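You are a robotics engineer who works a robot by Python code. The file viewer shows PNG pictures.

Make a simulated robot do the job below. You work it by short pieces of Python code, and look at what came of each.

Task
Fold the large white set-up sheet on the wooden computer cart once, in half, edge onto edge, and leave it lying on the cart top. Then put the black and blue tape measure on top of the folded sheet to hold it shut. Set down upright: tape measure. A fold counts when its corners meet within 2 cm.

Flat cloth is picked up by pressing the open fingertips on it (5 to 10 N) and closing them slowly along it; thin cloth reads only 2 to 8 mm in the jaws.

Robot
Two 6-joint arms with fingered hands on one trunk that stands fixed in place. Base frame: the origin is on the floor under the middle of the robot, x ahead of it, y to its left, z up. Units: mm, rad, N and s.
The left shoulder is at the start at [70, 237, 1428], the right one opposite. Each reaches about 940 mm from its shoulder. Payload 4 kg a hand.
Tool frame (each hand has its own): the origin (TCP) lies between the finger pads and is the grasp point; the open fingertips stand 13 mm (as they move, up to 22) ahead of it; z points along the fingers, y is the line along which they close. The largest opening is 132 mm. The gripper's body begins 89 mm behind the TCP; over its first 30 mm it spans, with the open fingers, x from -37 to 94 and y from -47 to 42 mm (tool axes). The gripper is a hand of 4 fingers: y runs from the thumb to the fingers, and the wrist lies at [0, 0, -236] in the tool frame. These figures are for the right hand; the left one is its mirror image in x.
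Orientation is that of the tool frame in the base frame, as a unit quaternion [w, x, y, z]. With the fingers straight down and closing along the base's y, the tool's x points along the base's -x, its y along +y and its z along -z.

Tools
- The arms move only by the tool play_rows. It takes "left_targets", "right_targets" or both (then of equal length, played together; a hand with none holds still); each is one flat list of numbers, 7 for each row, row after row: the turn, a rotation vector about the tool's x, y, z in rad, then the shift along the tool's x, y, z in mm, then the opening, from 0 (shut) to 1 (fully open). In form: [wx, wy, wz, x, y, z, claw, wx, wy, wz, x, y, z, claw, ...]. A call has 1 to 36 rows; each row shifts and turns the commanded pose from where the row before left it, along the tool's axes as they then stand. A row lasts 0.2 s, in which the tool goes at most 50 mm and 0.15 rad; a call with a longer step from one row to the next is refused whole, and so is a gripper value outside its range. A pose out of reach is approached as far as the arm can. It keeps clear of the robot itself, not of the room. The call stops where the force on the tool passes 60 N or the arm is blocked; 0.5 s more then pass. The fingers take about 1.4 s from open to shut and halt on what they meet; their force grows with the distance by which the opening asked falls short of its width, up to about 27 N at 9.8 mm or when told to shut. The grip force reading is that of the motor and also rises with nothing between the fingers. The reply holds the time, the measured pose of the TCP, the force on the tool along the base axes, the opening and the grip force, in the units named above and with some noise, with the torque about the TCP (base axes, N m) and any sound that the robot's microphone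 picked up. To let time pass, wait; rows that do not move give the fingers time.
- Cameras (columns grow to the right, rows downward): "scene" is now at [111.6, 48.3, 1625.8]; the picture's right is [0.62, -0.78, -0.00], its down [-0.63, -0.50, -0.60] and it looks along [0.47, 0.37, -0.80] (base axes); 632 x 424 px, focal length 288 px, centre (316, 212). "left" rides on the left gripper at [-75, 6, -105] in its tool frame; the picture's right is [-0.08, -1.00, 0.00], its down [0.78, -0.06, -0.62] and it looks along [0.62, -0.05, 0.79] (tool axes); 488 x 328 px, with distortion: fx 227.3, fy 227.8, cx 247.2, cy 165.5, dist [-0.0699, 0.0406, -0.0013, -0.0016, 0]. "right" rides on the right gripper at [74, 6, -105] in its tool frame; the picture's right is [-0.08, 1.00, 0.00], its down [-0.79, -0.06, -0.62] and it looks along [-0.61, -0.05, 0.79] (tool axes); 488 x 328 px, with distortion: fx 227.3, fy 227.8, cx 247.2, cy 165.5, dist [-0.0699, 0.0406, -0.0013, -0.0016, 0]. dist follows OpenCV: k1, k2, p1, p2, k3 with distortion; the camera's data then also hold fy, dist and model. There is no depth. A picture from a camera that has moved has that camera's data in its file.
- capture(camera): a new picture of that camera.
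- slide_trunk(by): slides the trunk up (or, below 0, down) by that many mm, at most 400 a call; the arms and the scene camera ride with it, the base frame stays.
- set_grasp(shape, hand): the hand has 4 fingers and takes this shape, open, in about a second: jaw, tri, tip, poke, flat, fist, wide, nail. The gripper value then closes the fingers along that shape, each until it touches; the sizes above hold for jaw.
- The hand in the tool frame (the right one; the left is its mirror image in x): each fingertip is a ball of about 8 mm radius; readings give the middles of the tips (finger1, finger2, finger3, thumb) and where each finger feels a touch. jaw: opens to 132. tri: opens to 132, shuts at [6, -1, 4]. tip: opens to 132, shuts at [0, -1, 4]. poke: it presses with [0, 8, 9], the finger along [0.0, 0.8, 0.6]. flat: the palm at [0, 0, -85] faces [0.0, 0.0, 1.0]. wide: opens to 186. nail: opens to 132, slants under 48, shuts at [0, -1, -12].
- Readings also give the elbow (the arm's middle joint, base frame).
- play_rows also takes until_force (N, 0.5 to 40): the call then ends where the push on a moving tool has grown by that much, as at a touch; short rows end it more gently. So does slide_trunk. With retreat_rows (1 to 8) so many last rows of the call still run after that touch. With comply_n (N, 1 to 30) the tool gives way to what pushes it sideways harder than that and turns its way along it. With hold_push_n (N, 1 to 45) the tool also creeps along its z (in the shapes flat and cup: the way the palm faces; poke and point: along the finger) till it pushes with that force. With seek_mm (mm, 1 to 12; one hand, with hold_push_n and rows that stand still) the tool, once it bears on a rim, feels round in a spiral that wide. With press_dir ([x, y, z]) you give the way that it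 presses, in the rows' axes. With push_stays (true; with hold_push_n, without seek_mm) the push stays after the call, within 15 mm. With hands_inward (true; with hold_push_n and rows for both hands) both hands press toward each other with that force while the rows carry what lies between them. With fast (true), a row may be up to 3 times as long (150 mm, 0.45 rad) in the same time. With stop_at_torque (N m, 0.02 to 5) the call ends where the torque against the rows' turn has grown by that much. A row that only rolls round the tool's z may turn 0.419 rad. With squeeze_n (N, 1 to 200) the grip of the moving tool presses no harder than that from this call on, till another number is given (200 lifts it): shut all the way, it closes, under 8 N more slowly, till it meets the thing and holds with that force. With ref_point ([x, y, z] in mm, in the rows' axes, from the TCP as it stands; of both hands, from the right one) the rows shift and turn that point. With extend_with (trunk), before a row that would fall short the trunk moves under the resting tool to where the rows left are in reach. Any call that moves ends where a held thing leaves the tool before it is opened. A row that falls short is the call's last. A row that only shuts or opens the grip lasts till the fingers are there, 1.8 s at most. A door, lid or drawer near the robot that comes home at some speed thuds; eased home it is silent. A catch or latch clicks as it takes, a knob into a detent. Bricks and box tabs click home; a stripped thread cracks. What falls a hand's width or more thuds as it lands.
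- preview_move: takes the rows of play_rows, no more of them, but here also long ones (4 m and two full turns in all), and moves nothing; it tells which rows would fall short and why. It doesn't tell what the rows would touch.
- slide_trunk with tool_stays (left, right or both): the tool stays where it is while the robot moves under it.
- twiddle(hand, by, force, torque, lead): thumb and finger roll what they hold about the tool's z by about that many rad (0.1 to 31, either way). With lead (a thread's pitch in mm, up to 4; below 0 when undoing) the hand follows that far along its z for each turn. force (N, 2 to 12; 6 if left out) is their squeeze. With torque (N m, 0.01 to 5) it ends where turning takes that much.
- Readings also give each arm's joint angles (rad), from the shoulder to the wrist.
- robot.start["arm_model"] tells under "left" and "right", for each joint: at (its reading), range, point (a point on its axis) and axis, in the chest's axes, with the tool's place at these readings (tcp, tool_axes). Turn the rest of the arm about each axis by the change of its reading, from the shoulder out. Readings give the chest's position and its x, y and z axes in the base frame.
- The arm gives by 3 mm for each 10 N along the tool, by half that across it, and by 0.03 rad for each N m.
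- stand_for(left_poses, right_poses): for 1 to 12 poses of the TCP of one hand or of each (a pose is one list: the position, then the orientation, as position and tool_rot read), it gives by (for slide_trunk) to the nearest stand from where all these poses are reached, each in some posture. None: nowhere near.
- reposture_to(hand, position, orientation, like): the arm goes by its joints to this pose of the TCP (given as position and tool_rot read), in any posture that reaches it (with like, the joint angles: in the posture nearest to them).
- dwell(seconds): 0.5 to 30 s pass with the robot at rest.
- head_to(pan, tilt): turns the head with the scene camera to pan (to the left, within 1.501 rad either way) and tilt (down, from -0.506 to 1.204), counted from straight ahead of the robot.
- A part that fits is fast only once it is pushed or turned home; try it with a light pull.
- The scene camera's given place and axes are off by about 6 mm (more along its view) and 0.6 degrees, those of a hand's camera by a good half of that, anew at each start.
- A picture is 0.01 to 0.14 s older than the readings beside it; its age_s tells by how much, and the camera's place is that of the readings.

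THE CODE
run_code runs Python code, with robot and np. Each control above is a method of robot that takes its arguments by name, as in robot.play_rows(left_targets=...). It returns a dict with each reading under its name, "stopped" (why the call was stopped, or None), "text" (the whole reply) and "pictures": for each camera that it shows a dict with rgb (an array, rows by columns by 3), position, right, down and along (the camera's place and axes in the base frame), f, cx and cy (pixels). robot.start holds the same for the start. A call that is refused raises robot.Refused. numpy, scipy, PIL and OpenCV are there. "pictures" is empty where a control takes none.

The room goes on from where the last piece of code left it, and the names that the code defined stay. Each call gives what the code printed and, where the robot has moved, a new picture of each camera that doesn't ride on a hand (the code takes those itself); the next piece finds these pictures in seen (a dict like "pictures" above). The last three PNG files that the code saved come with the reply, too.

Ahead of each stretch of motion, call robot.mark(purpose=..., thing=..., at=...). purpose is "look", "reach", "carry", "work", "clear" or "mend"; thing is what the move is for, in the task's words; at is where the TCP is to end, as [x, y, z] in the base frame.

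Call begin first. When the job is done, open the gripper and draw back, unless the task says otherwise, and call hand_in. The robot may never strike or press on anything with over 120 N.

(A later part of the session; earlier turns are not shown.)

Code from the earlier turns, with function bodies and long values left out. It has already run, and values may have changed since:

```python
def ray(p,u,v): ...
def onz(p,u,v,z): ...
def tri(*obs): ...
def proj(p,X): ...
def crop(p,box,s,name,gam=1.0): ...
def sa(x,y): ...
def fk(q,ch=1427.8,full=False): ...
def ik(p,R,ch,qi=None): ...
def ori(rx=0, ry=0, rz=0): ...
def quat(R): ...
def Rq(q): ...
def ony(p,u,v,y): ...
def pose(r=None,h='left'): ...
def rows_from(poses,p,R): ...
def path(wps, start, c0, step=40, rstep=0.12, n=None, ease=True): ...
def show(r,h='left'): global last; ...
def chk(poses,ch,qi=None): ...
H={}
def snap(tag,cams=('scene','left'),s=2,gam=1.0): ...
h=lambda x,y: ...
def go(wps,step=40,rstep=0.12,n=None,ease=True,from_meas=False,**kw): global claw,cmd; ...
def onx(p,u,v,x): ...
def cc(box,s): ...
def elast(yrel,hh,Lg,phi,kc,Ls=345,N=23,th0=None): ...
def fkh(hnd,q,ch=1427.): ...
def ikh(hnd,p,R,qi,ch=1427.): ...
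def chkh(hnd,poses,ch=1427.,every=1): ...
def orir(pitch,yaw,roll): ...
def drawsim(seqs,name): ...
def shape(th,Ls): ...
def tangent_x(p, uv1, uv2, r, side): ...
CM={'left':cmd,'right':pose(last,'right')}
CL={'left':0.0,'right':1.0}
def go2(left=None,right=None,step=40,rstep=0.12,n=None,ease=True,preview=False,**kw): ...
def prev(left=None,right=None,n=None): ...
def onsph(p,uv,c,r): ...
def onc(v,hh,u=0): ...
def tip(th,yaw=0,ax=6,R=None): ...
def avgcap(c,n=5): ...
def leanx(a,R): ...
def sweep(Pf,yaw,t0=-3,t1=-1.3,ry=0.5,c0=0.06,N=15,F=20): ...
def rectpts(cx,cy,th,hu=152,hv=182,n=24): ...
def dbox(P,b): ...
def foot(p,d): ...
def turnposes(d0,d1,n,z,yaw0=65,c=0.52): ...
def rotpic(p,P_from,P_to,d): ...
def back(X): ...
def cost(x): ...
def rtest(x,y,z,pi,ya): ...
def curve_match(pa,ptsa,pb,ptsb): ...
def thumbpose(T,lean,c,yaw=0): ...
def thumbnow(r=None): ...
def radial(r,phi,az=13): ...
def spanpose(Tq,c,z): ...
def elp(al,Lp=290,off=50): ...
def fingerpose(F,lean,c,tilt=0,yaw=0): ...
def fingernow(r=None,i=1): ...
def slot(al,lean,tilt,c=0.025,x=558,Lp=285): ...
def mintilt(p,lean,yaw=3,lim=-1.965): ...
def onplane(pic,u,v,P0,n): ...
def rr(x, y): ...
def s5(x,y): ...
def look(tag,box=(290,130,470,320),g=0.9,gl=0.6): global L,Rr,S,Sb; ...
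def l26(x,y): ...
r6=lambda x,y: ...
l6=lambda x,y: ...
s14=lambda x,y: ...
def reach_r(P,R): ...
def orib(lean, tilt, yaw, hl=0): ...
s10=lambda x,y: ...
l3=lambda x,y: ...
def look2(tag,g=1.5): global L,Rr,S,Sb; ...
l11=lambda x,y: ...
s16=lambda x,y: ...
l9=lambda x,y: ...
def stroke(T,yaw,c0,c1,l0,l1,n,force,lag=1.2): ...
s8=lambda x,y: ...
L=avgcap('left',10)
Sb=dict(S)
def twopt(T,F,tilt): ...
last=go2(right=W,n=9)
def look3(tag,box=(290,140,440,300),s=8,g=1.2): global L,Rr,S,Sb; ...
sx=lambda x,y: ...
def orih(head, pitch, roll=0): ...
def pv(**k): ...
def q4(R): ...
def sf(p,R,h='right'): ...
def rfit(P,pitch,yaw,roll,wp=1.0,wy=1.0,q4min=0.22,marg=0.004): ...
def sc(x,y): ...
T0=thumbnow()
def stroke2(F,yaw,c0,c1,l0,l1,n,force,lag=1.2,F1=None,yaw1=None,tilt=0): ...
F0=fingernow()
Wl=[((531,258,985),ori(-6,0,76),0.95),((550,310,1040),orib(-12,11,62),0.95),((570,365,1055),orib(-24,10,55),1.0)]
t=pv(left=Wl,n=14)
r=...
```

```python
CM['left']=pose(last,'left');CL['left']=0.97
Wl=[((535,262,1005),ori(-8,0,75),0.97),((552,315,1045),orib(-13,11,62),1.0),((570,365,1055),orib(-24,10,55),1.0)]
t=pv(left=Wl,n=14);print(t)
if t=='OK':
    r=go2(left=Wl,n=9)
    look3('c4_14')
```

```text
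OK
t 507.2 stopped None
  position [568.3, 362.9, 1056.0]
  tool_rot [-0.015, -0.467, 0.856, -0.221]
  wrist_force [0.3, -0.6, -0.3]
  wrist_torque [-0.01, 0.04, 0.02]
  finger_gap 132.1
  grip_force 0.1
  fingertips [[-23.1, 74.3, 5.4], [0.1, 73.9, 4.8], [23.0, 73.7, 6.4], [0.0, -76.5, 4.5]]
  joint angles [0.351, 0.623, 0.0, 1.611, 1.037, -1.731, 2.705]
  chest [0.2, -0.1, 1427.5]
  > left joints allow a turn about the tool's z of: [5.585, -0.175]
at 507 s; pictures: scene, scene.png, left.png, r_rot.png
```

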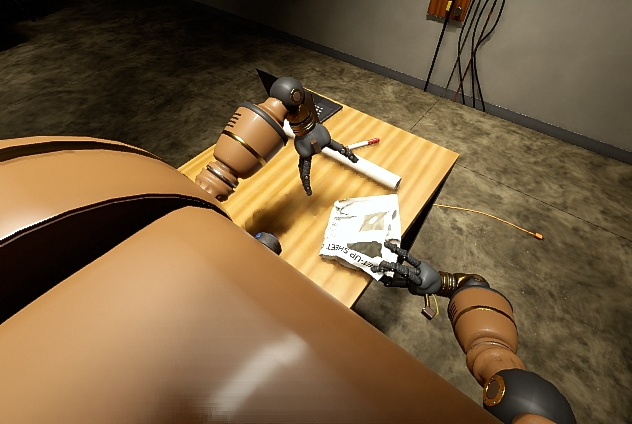

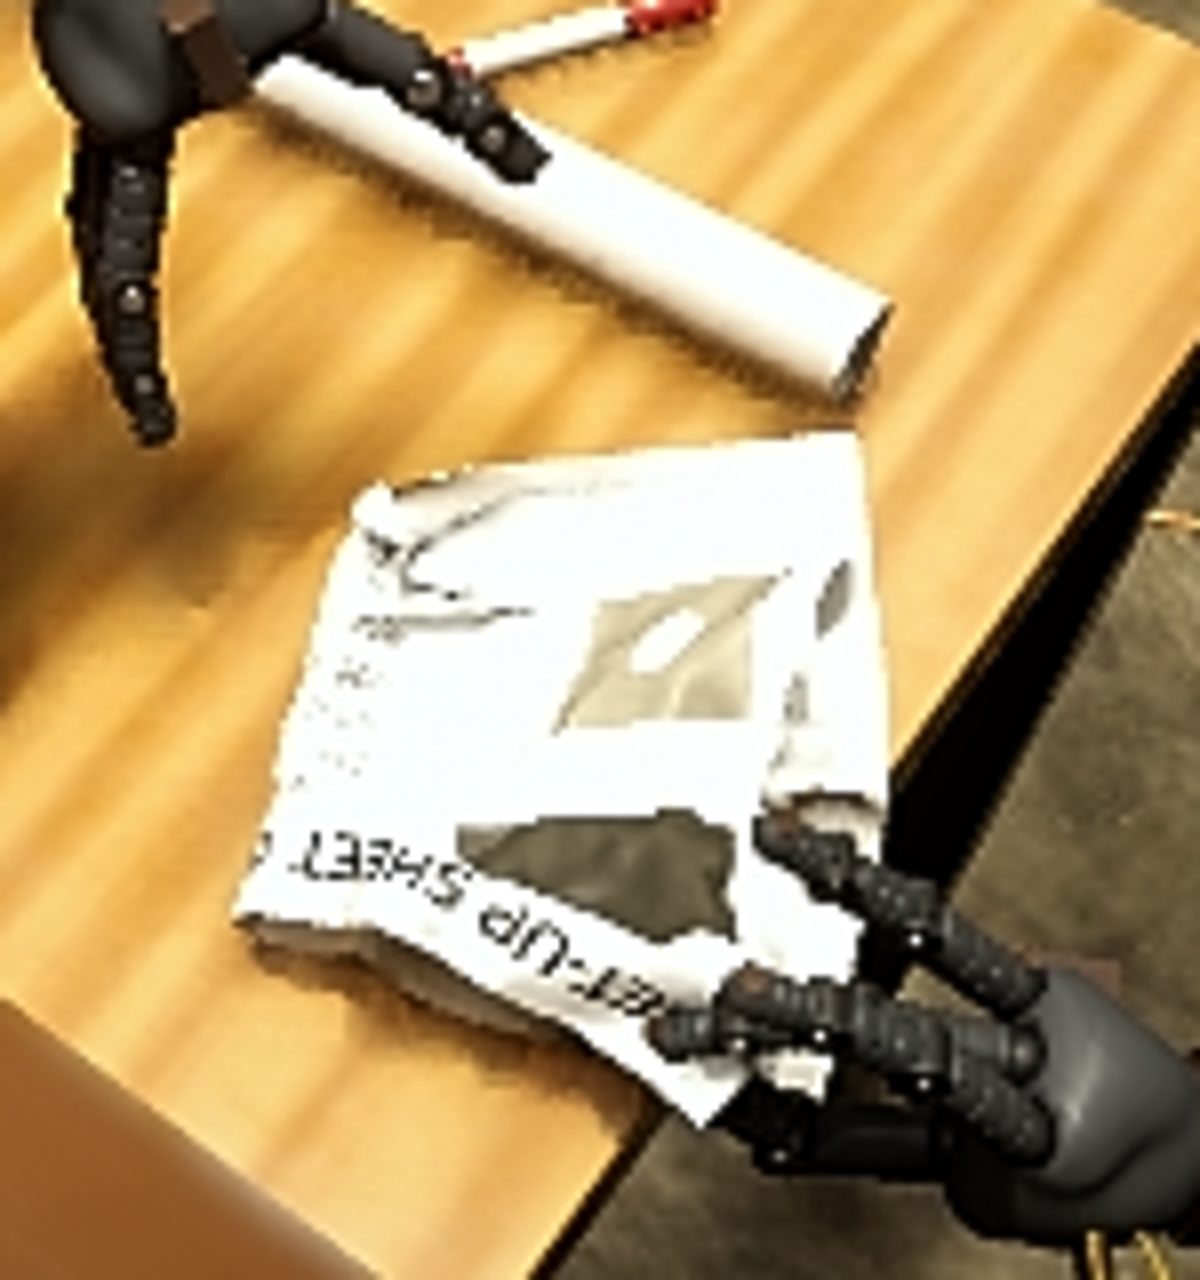

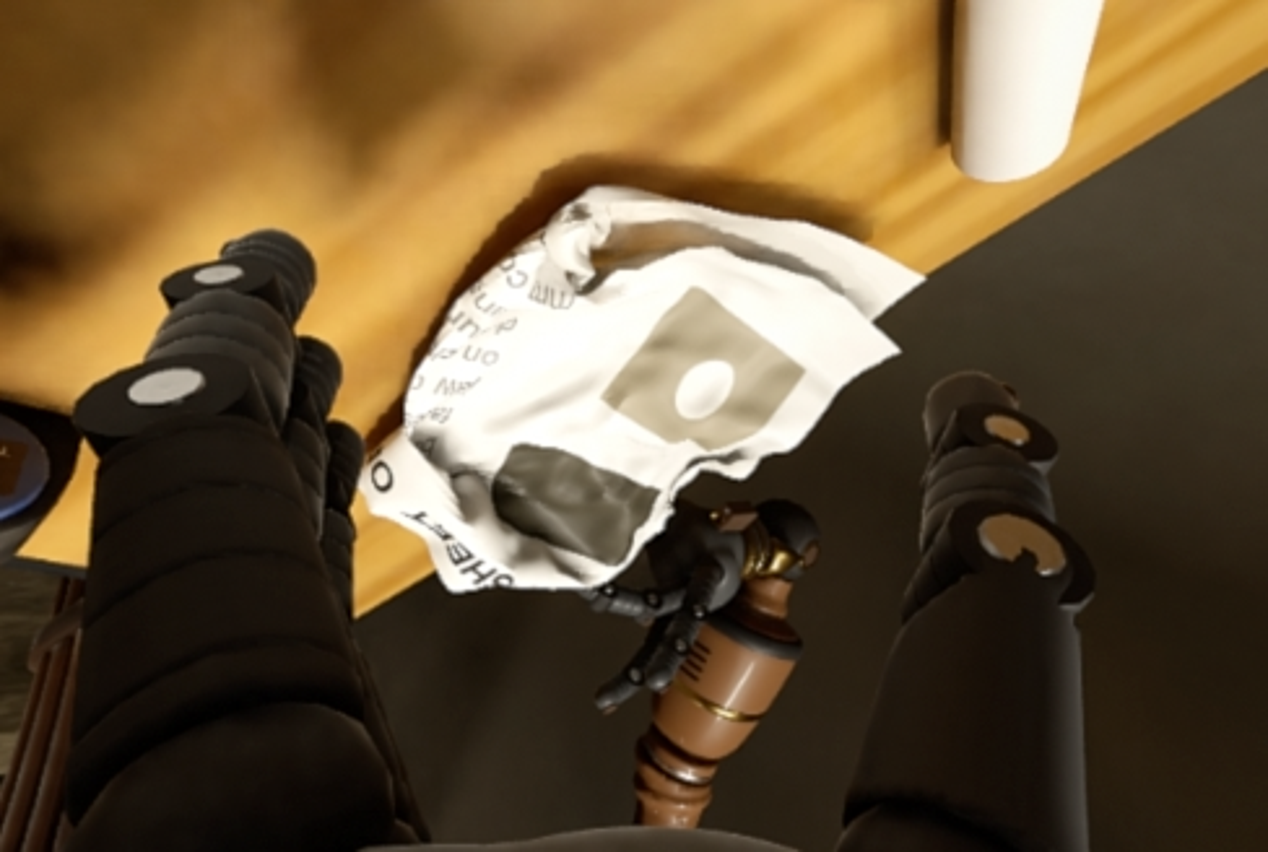

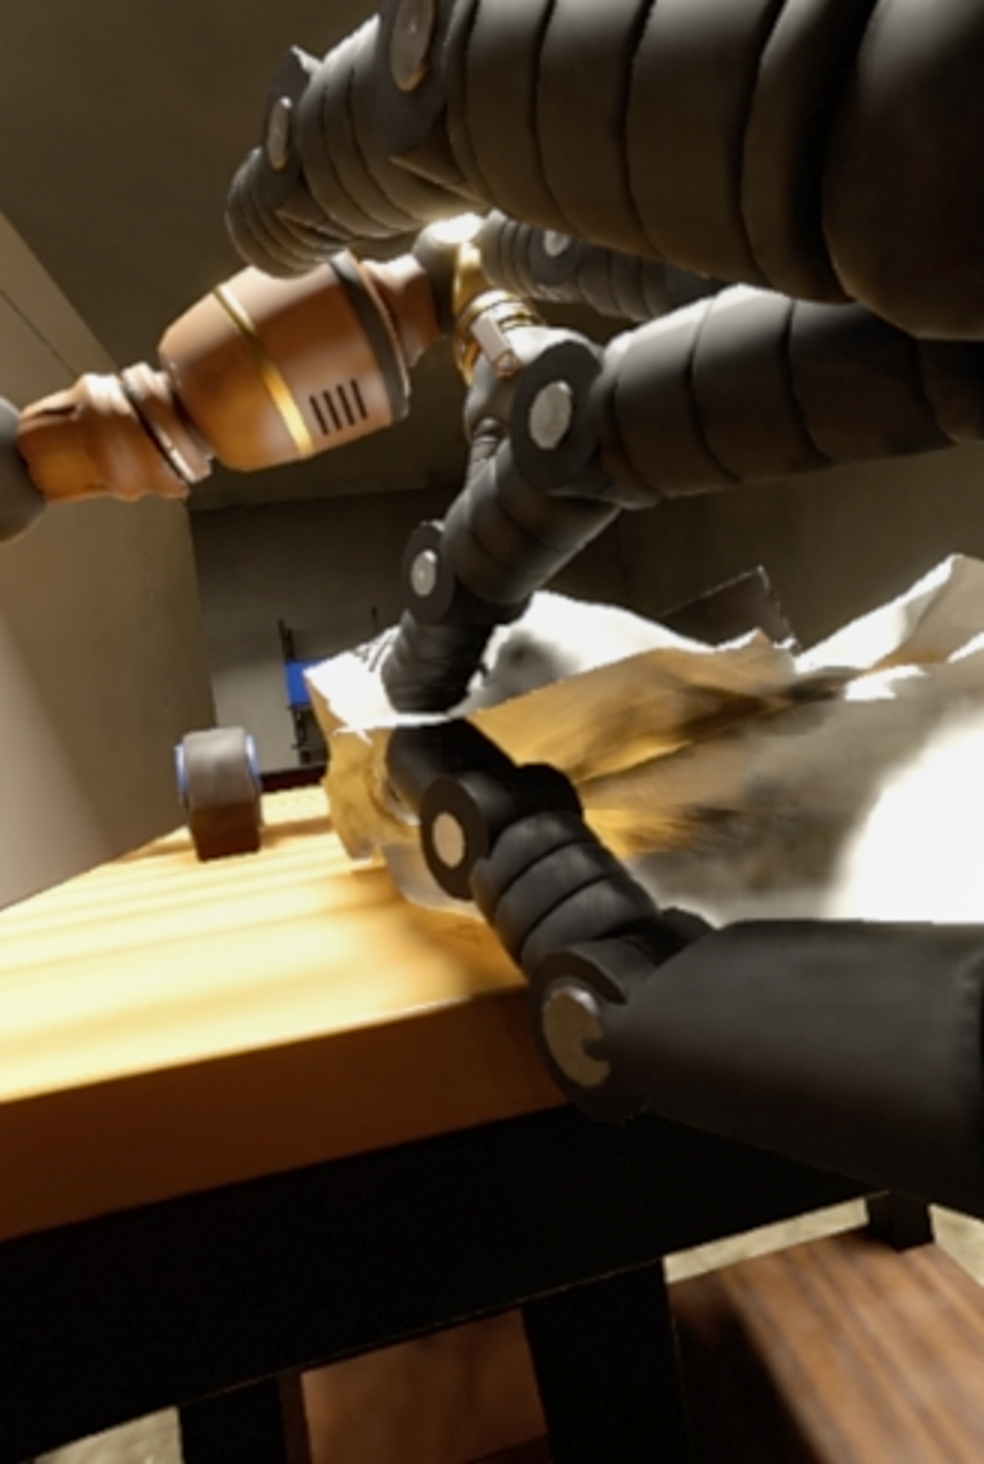

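```python
crop(L,(170,55,370,165),7,'a.png',1.8)
crop(H['c4_12l'],(250,20,488,190),6,'b.png',1.8)
crop(H['c4_9l'],(250,0,450,200),6,'c.png',1.8)
for nm,a,b in [('Bfar',(925,277),(856,432)),('F1',(595,186),(375,483)),('tan fb',(693,287),(597,603)),('tan nb',(602,397),(556,733)),('tan ff',(805,372),(785,573)),('circ',(705,390),(665,645)),('nearback',(372,512),(235,912)),('black fb',(515,443),(457,826))]:
    print(nm,tri((L,*l26(*a)),(Sb,*sc(*b))))
L13=H['c4_13l']
print('Afar',tri((L,*l26(900,350)),(L13,*l26(1231,563))))
print('tuck tip',tri((L,*l26(590,283)),(L13,*l26(790,95))))
print('tan fb',tri((L,*l26(693,287)),(L13,*l26(877,306))))
```

```text
Bfar (array([697.04, 206.95, 963.84]), [np.float64(0.6395660221540985), np.float64(0.6395660221539918)])
F1 (array([580.78, 341.63, 945.45]), [np.float64(2.77304219250815), np.float64(2.773042192508095)])
tan fb (array([595.88, 250.74, 927.39]), [np.float64(0.6015243658638262), np.float64(0.601524365863859)])
tan nb (array([528.37, 228.26, 939.19]), [np.float64(1.26290841015176), np.float64(1.262908410151673)])
tan ff (array([623.07, 193.68, 966.18]), [np.float64(1.544458635818814), np.float64(1.5444586358187784)])
circ (array([574.58, 212.97, 957.13]), [np.float64(0.7135009795391798), np.float64(0.7135009795391978)])
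nearback (array([400.14, 266.3 , 951.43]), [np.float64(3.583058116623115), np.float64(3.583058116623036)])
black fb (array([475.77, 234.  , 939.  ]), [np.float64(0.937685455784384), np.float64(0.9376854557843072)])
Afar (array([666.33, 201.09, 988.13]), [np.float64(0.11907718497358658), np.float64(0.11907718497353477)])
tuck tip (array([563.87, 314.85, 959.6 ]), [np.float64(1.8163900470964254), np.float64(1.8163900470967236)])
tan fb (array([596.01, 254.35, 930.93]), [np.float64(0.321368234013018), np.float64(0.3213682340129999)])
at 507 s; pictures: a.png, b.png, c.png
```

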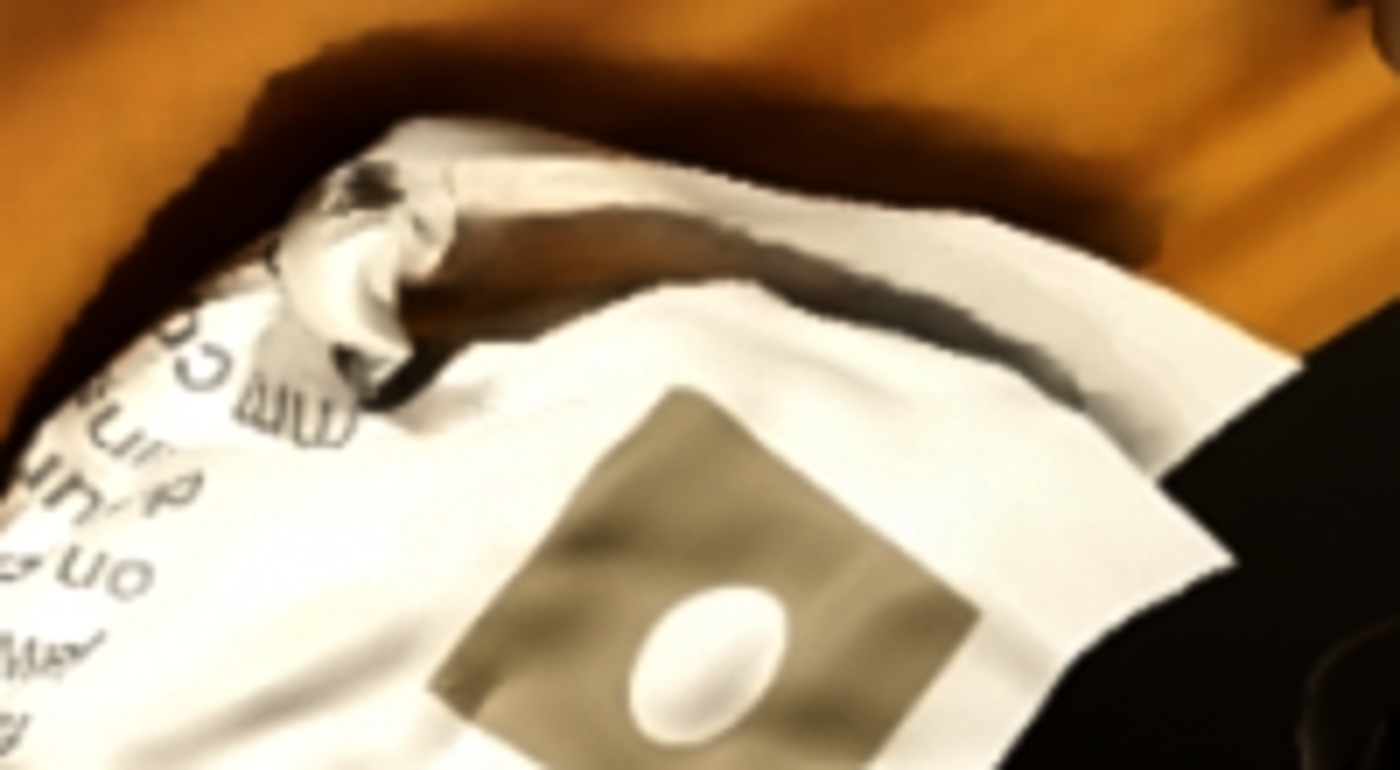

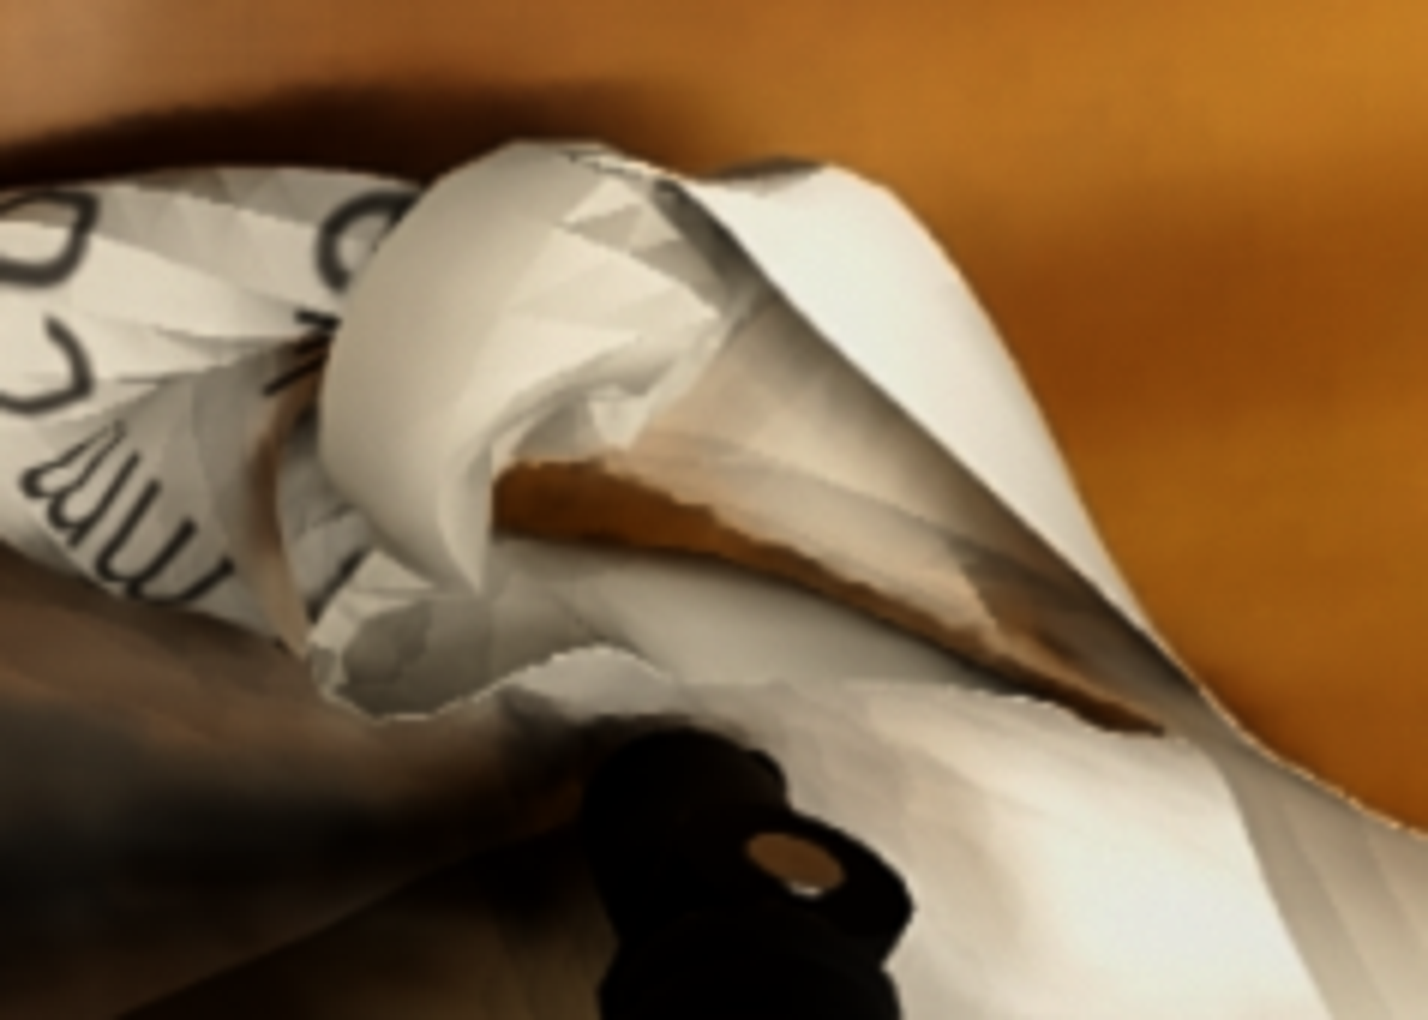

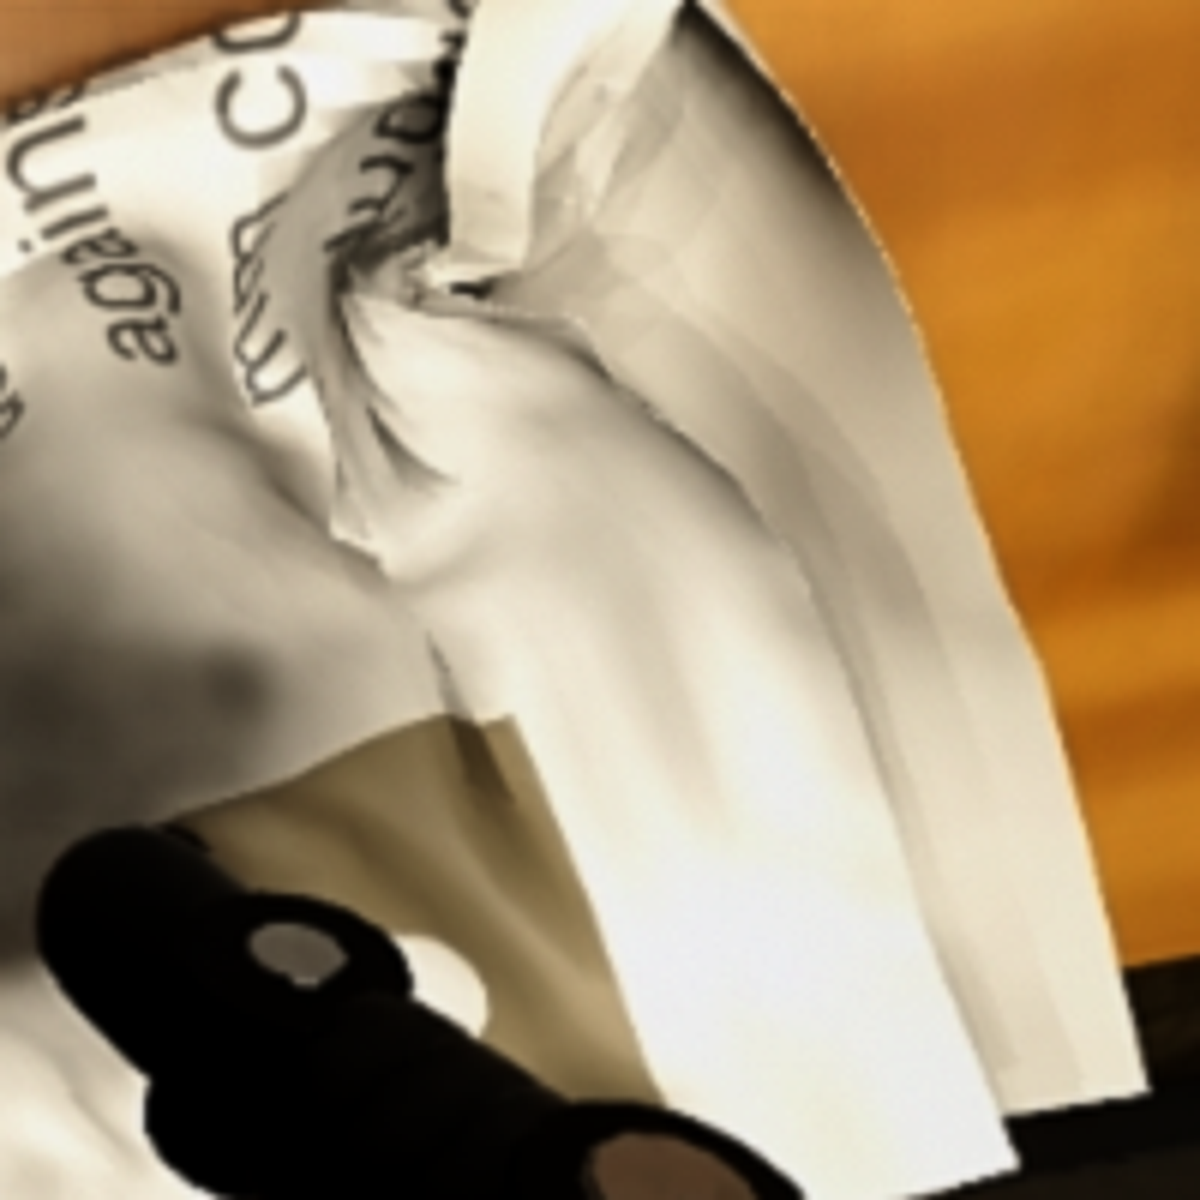

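```python
for z in (935,950): print(z,[np.round(onz(L,*l26(*p),z)) for p in [(405,400),(430,345),(455,295),(485,265),(540,228),(570,200)]])
CM['left']=pose(last,'left');CL['left']=1.0
hov=thumbpose((503,283,1005),25,0.1,-62);print(hov[0])
Wl=[((552,340,1058),orib(-12,16,0),0.6),((535,312,1045),orib(2,20,-40),0.3),hov]
for T,l,c in [((503,283,926),28,0.1),((503,283,926),25,0.5),((503,283,926),2,0.95)]:
    w=thumbpose(T,l,c,-62);print(w[0].round(),(w[0]+w[1]@np.array([0,8+66*c,5])).round(),ikh('left',w[0],w[1],[0.3,0.05,0,1.6,0,-1.5,0.5]))
t=pv(left=Wl,n=20);print(t)
if t=='OK':
    robot.mark(purpose='reach',thing='set-up sheet',at=[520,292,938])
    r=go2(left=Wl,n=19)
    look3('c4_15')
```

```text
935 [array([459., 297., 935.]), array([489., 315., 935.]), array([513., 328., 935.]), array([531., 331., 935.]), array([557., 331., 935.]), array([572., 333., 935.])]
950 [array([469., 310., 950.]), array([497., 326., 950.]), array([519., 338., 950.]), array([535., 342., 950.]), array([559., 341., 950.]), array([573., 344., 950.])]
[ 514.39  289.06 1015.43]
[514. 289. 937.] [527. 296. 940.] (array([-0.05, -0.  ,  0.  ,  1.94, -0.22, -1.46,  0.47]), np.float64(5.401887188666225e-13))
[536. 300. 948.] [570. 319. 960.] (array([ 0.04,  0.06,  0.  ,  1.89, -0.14, -1.54,  0.47]), np.float64(1.9286814230984057e-12))
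[567. 317. 933.] [629. 350. 930.] (array([ 0.36,  0.18,  0.  ,  1.48,  0.16, -1.81,  0.47]), np.float64(2.5813181690687935e-13))
OK
t 511.5 stopped None
  position [513.9, 290.7, 1015.2]
  tool_rot [0.109, 0.502, 0.838, 0.184]
  wrist_force [0.0, 0.6, 1.2]
  wrist_torque [-0.01, 0.02, -0.01]
  finger_gap 14.7
  grip_force 0.0
  fingertips [[-22.4, 14.6, 5.4], [0.0, 15.8, 4.8], [22.9, 15.3, 4.6], [0.0, -16.4, 2.7]]
  joint angles [0.063, 0.033, 0.0, 2.082, -0.173, -1.761, 0.431]
  chest [0.3, -0.2, 1427.5]
  > left joints allow a turn about the tool's z of: [3.316, -2.443]
at 511 s; pictures: scene, scene.png, left.png, r_rot.png
```

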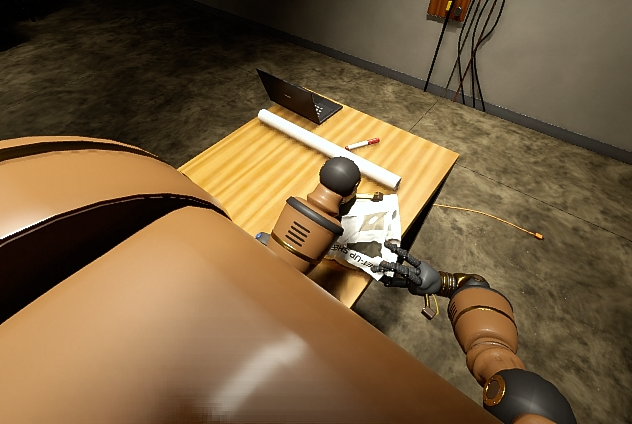

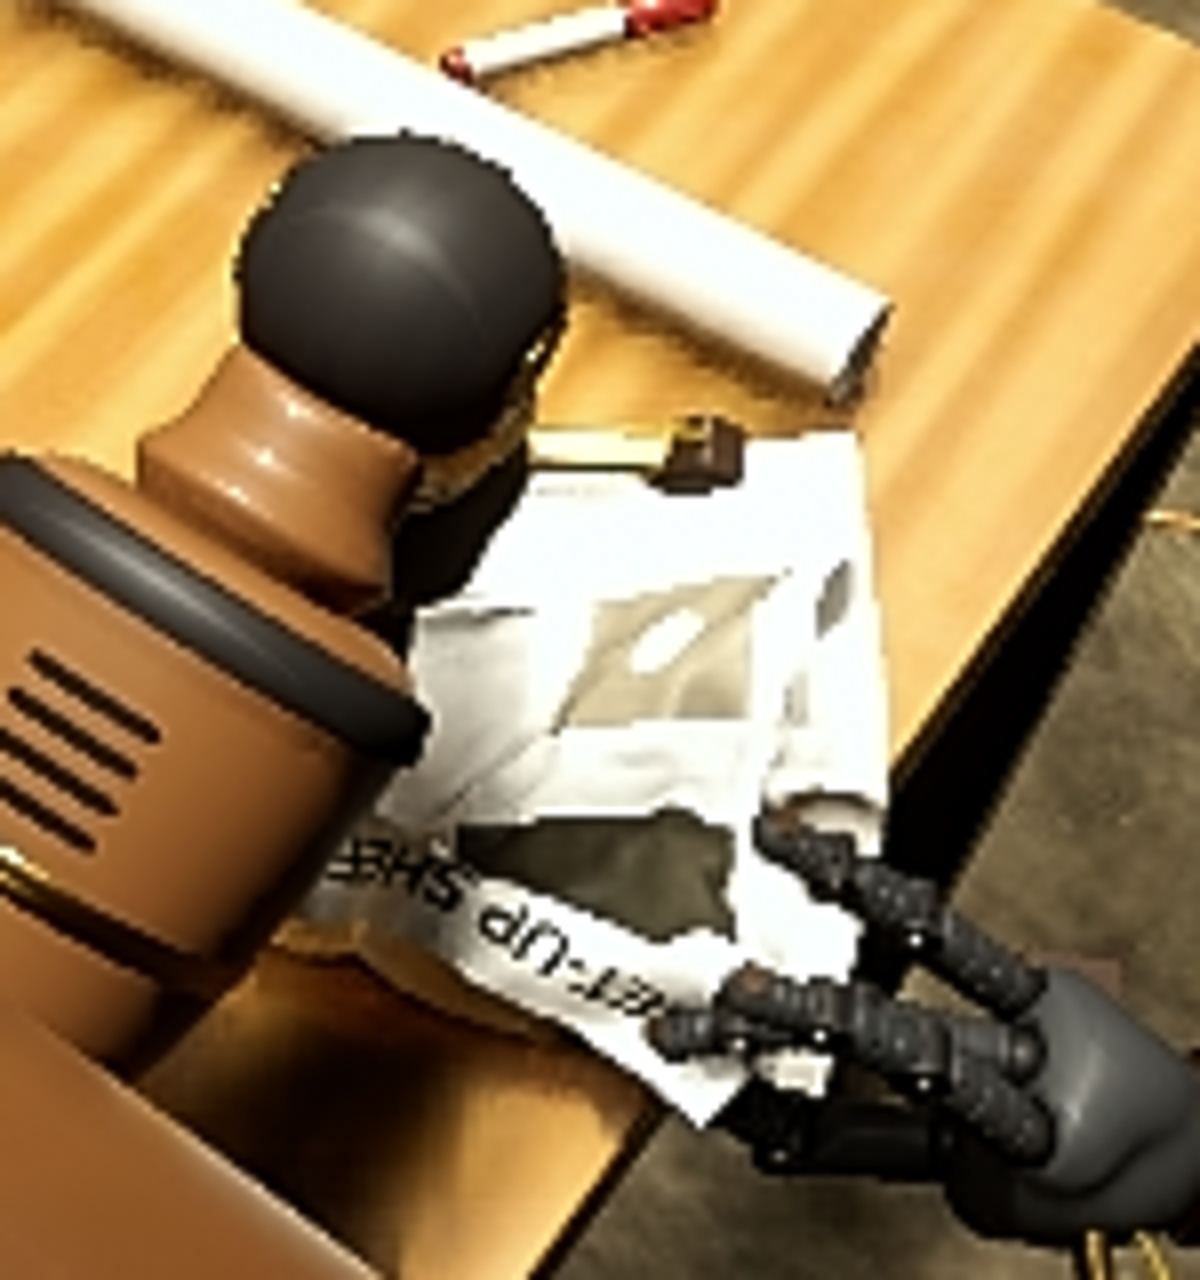

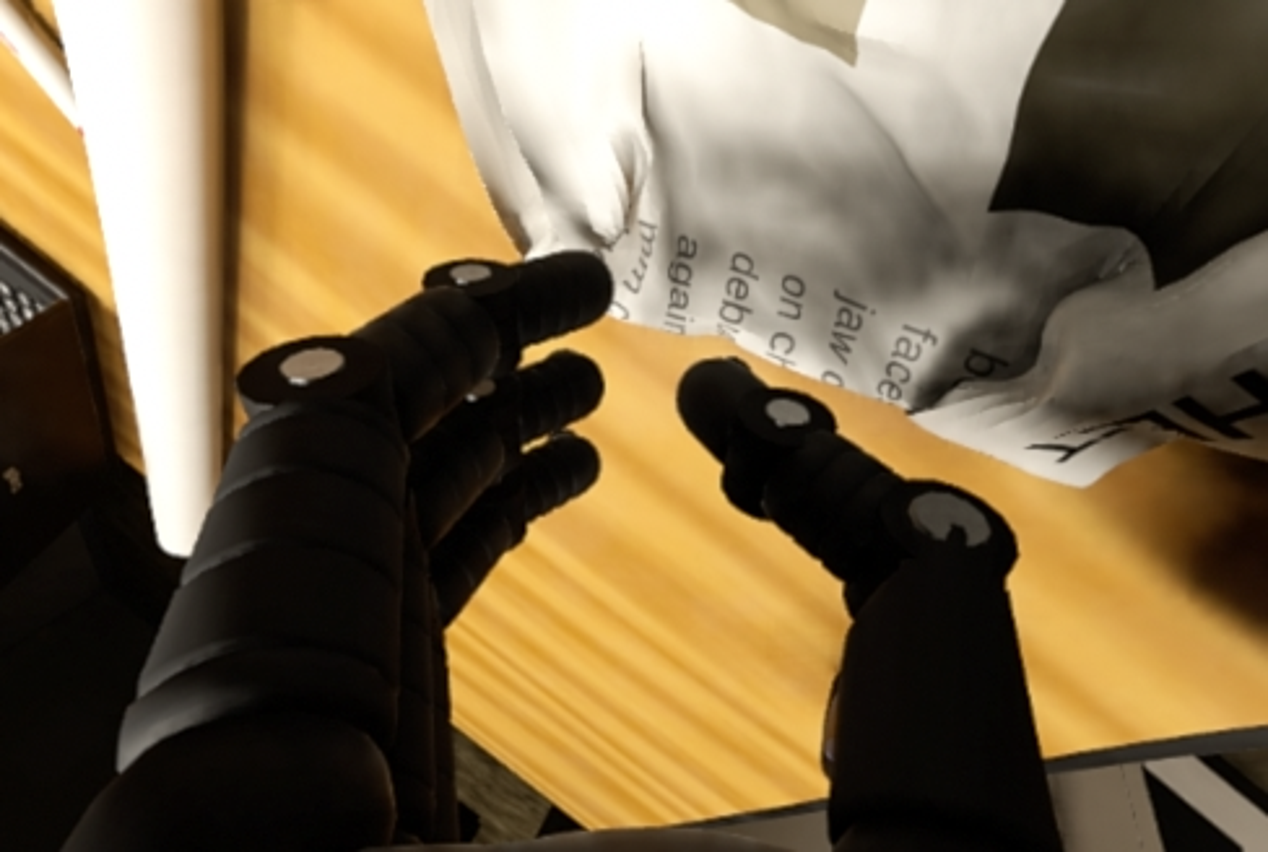

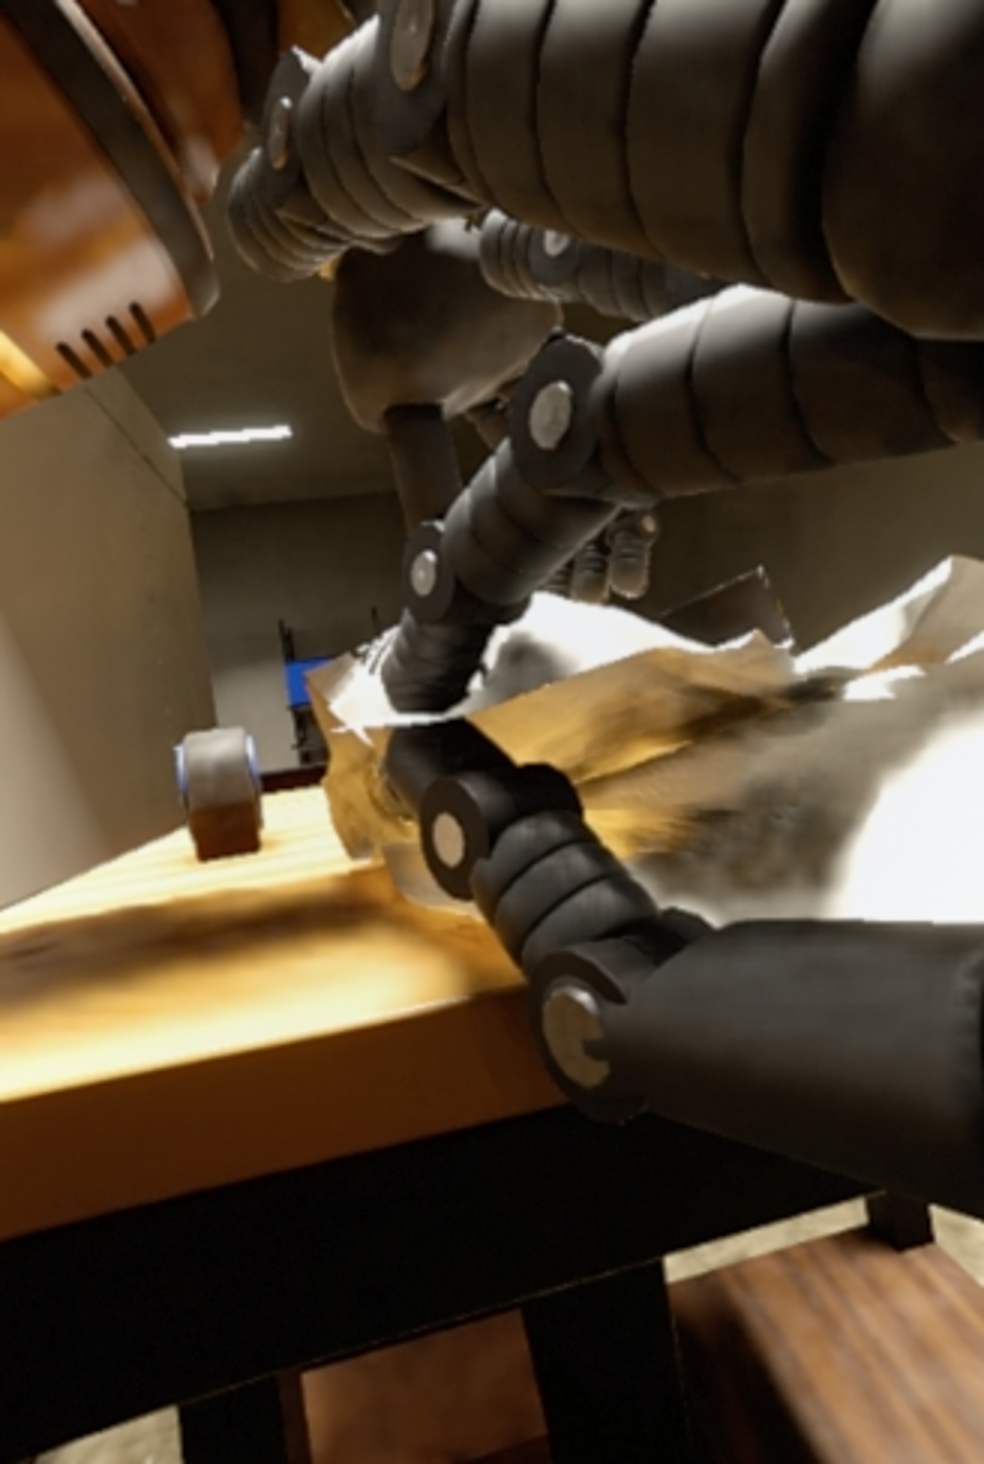

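```python
L14=H['c4_14l'];L13=H['c4_13l']
for nm,a,b in [('o(on)',(793,283),(489,355)),('d',(742,262),(508,325)),('m',(647,228),(570,300)),('j',(850,297),(475,380)),('tan nb',(856,64),(602,397)),('black fb',(988,211),(515,443)),('vertex',(610,243),(582,292))]:
    print(nm,tri((L,*l26(*a)),(L14,*l26(*b))))
for nm,a,b in [('o(on)',(793,283),(487,250)),('a',(686,247),(622,165))]:
    print(nm,tri((L,*l26(*a)),(L13,*l26(*b))))
for z in (945,955,965): print(z,[np.round(onz(L,*l26(*p),z)) for p in [(615,318),(700,337),(790,368),(910,410),(1085,487),(525,255)]])
crop(L,(140,0,340,150),7,'a.png',1.6)
```

```text
o(on) (array([501.54, 285.43, 927.85]), [np.float64(1.7667862234184848), np.float64(1.7667862234184566)])
d (array([518.3 , 292.3 , 926.14]), [np.float64(2.024096896670574), np.float64(2.0240968966704833)])
m (array([549.23, 297.47, 940.58]), [np.float64(0.7960825812514204), np.float64(0.7960825812518018)])
j (array([485.83, 276.64, 927.08]), [np.float64(1.1540796031457743), np.float64(1.1540796031458)])
tan nb (array([528.26, 228.01, 938.32]), [np.float64(1.0837682576954832), np.float64(1.083768257695206)])
black fb (array([477.17, 232.96, 937.4 ]), [np.float64(2.7165760326937596), np.float64(2.7165760326938044)])
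vertex (array([555.86, 305.17, 948.83]), [np.float64(0.21025902944194177), np.float64(0.2102590294420584)])
o(on) (array([501.52, 285.61, 927.29]), [np.float64(1.734179428130085), np.float64(1.7341794281301024)])
a (array([536.69, 299.62, 928.73]), [np.float64(1.1436687689405218), np.float64(1.14366876894046)])
945 [array([541., 329., 945.]), array([515., 312., 945.]), array([487., 299., 945.]), array([452., 283., 945.]), array([401., 265., 945.]), array([580., 333., 945.])]
955 [array([540., 322., 955.]), array([515., 306., 955.]), array([489., 294., 955.]), array([456., 278., 955.]), array([408., 261., 955.]), array([576., 326., 955.])]
965 [array([539., 314., 965.]), array([515., 300., 965.]), array([490., 288., 965.]), array([460., 274., 965.]), array([415., 258., 965.]), array([573., 318., 965.])]
at 511 s; pictures: a.png
```

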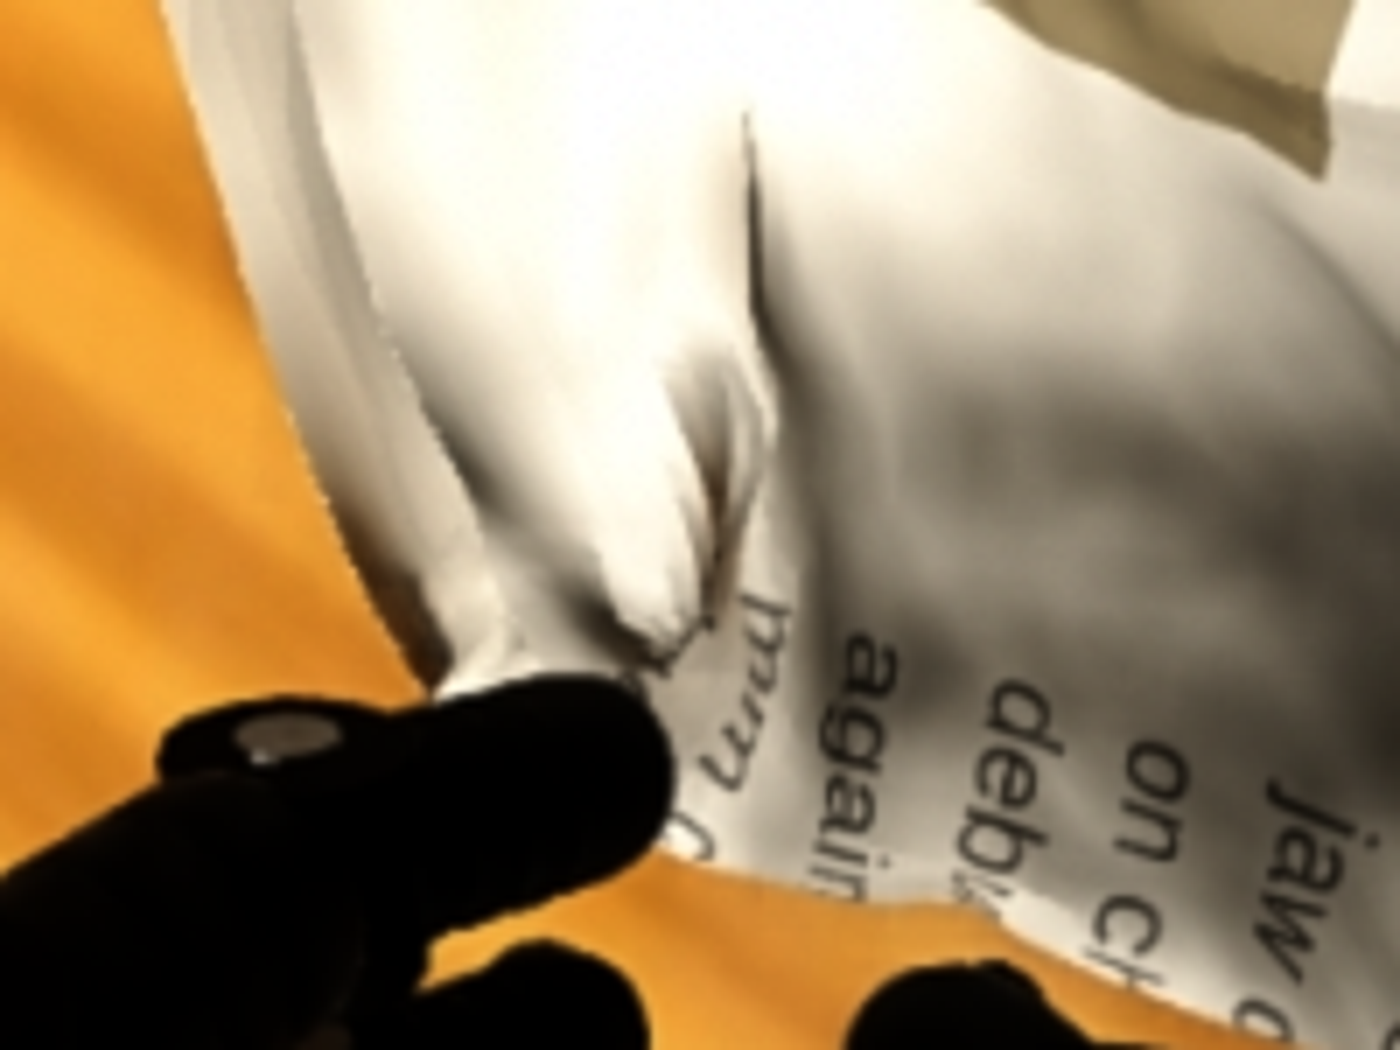

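```python
CM['left']=pose(last,'left');CL['left']=0.1
T=np.array([503,282,926.]);yw=-55
Wl=[thumbpose(T+[0,0,45],27,0.1,yw),thumbpose(T+[0,0,10],28,0.1,yw)]
t=pv(left=Wl,n=8);print(t)
if t=='OK':
    robot.mark(purpose='work',thing='set-up sheet',at=[540,308,945])
    r=go2(left=Wl,n=7)
    r=go2(left=[thumbpose(T+[0,0,-7],28,0.1,yw)],n=5,ease=False,until_force=8)
    CM['left']=pose(r,'left');print(r['right_wrist_force'])
    look3('c4_16')
    print(thumbnow(),[fingernow(i=i).round() for i in range(3)])
```

```text
OK
t 513.9 stopped None
  position [514.9, 288.8, 949.2]
  tool_rot [0.111, 0.45, 0.86, 0.213]
  wrist_force [0.1, -0.1, -0.8]
  wrist_torque [-0.04, 0.0, 0.01]
  finger_gap 14.8
  grip_force 0.0
  fingertips [[-22.4, 14.6, 5.4], [0.1, 14.2, 5.0], [22.9, 13.3, 5.0], [0.4, -16.3, 3.0]]
  joint angles [-0.023, -0.038, 0.0, 1.951, -0.305, -1.518, 0.55]
  chest [0.3, -0.2, 1427.5]
  > left joints allow a turn about the tool's z of: [3.491, -2.443]
t 515.4 stopped None
  position [513.4, 289.5, 934.0]
  tool_rot [0.111, 0.45, 0.86, 0.213]
  wrist_force [-1.8, -0.6, 6.7]
  wrist_torque [-0.06, 0.06, -0.01]
  finger_gap 13.5
  grip_force 0.1
  fingertips [[-22.4, 14.6, 5.4], [0.1, 14.2, 5.0], [23.1, 14.4, 5.0], [0.0, -13.9, 1.5]]
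  joint angles [-0.037, -0.04, 0.0, 1.918, -0.309, -1.473, 0.564]
  chest [-1.2, -0.5, 1427.3]
  > left joints allow a turn about the tool's z of: [3.491, -2.443]
[0.6, 0.2, 0.0]
[503.87 282.89 926.19] [array([539., 280., 936.]), array([526., 298., 936.]), array([513., 317., 936.])]
at 516 s; pictures: scene, scene.png, left.png, r_rot.png
```

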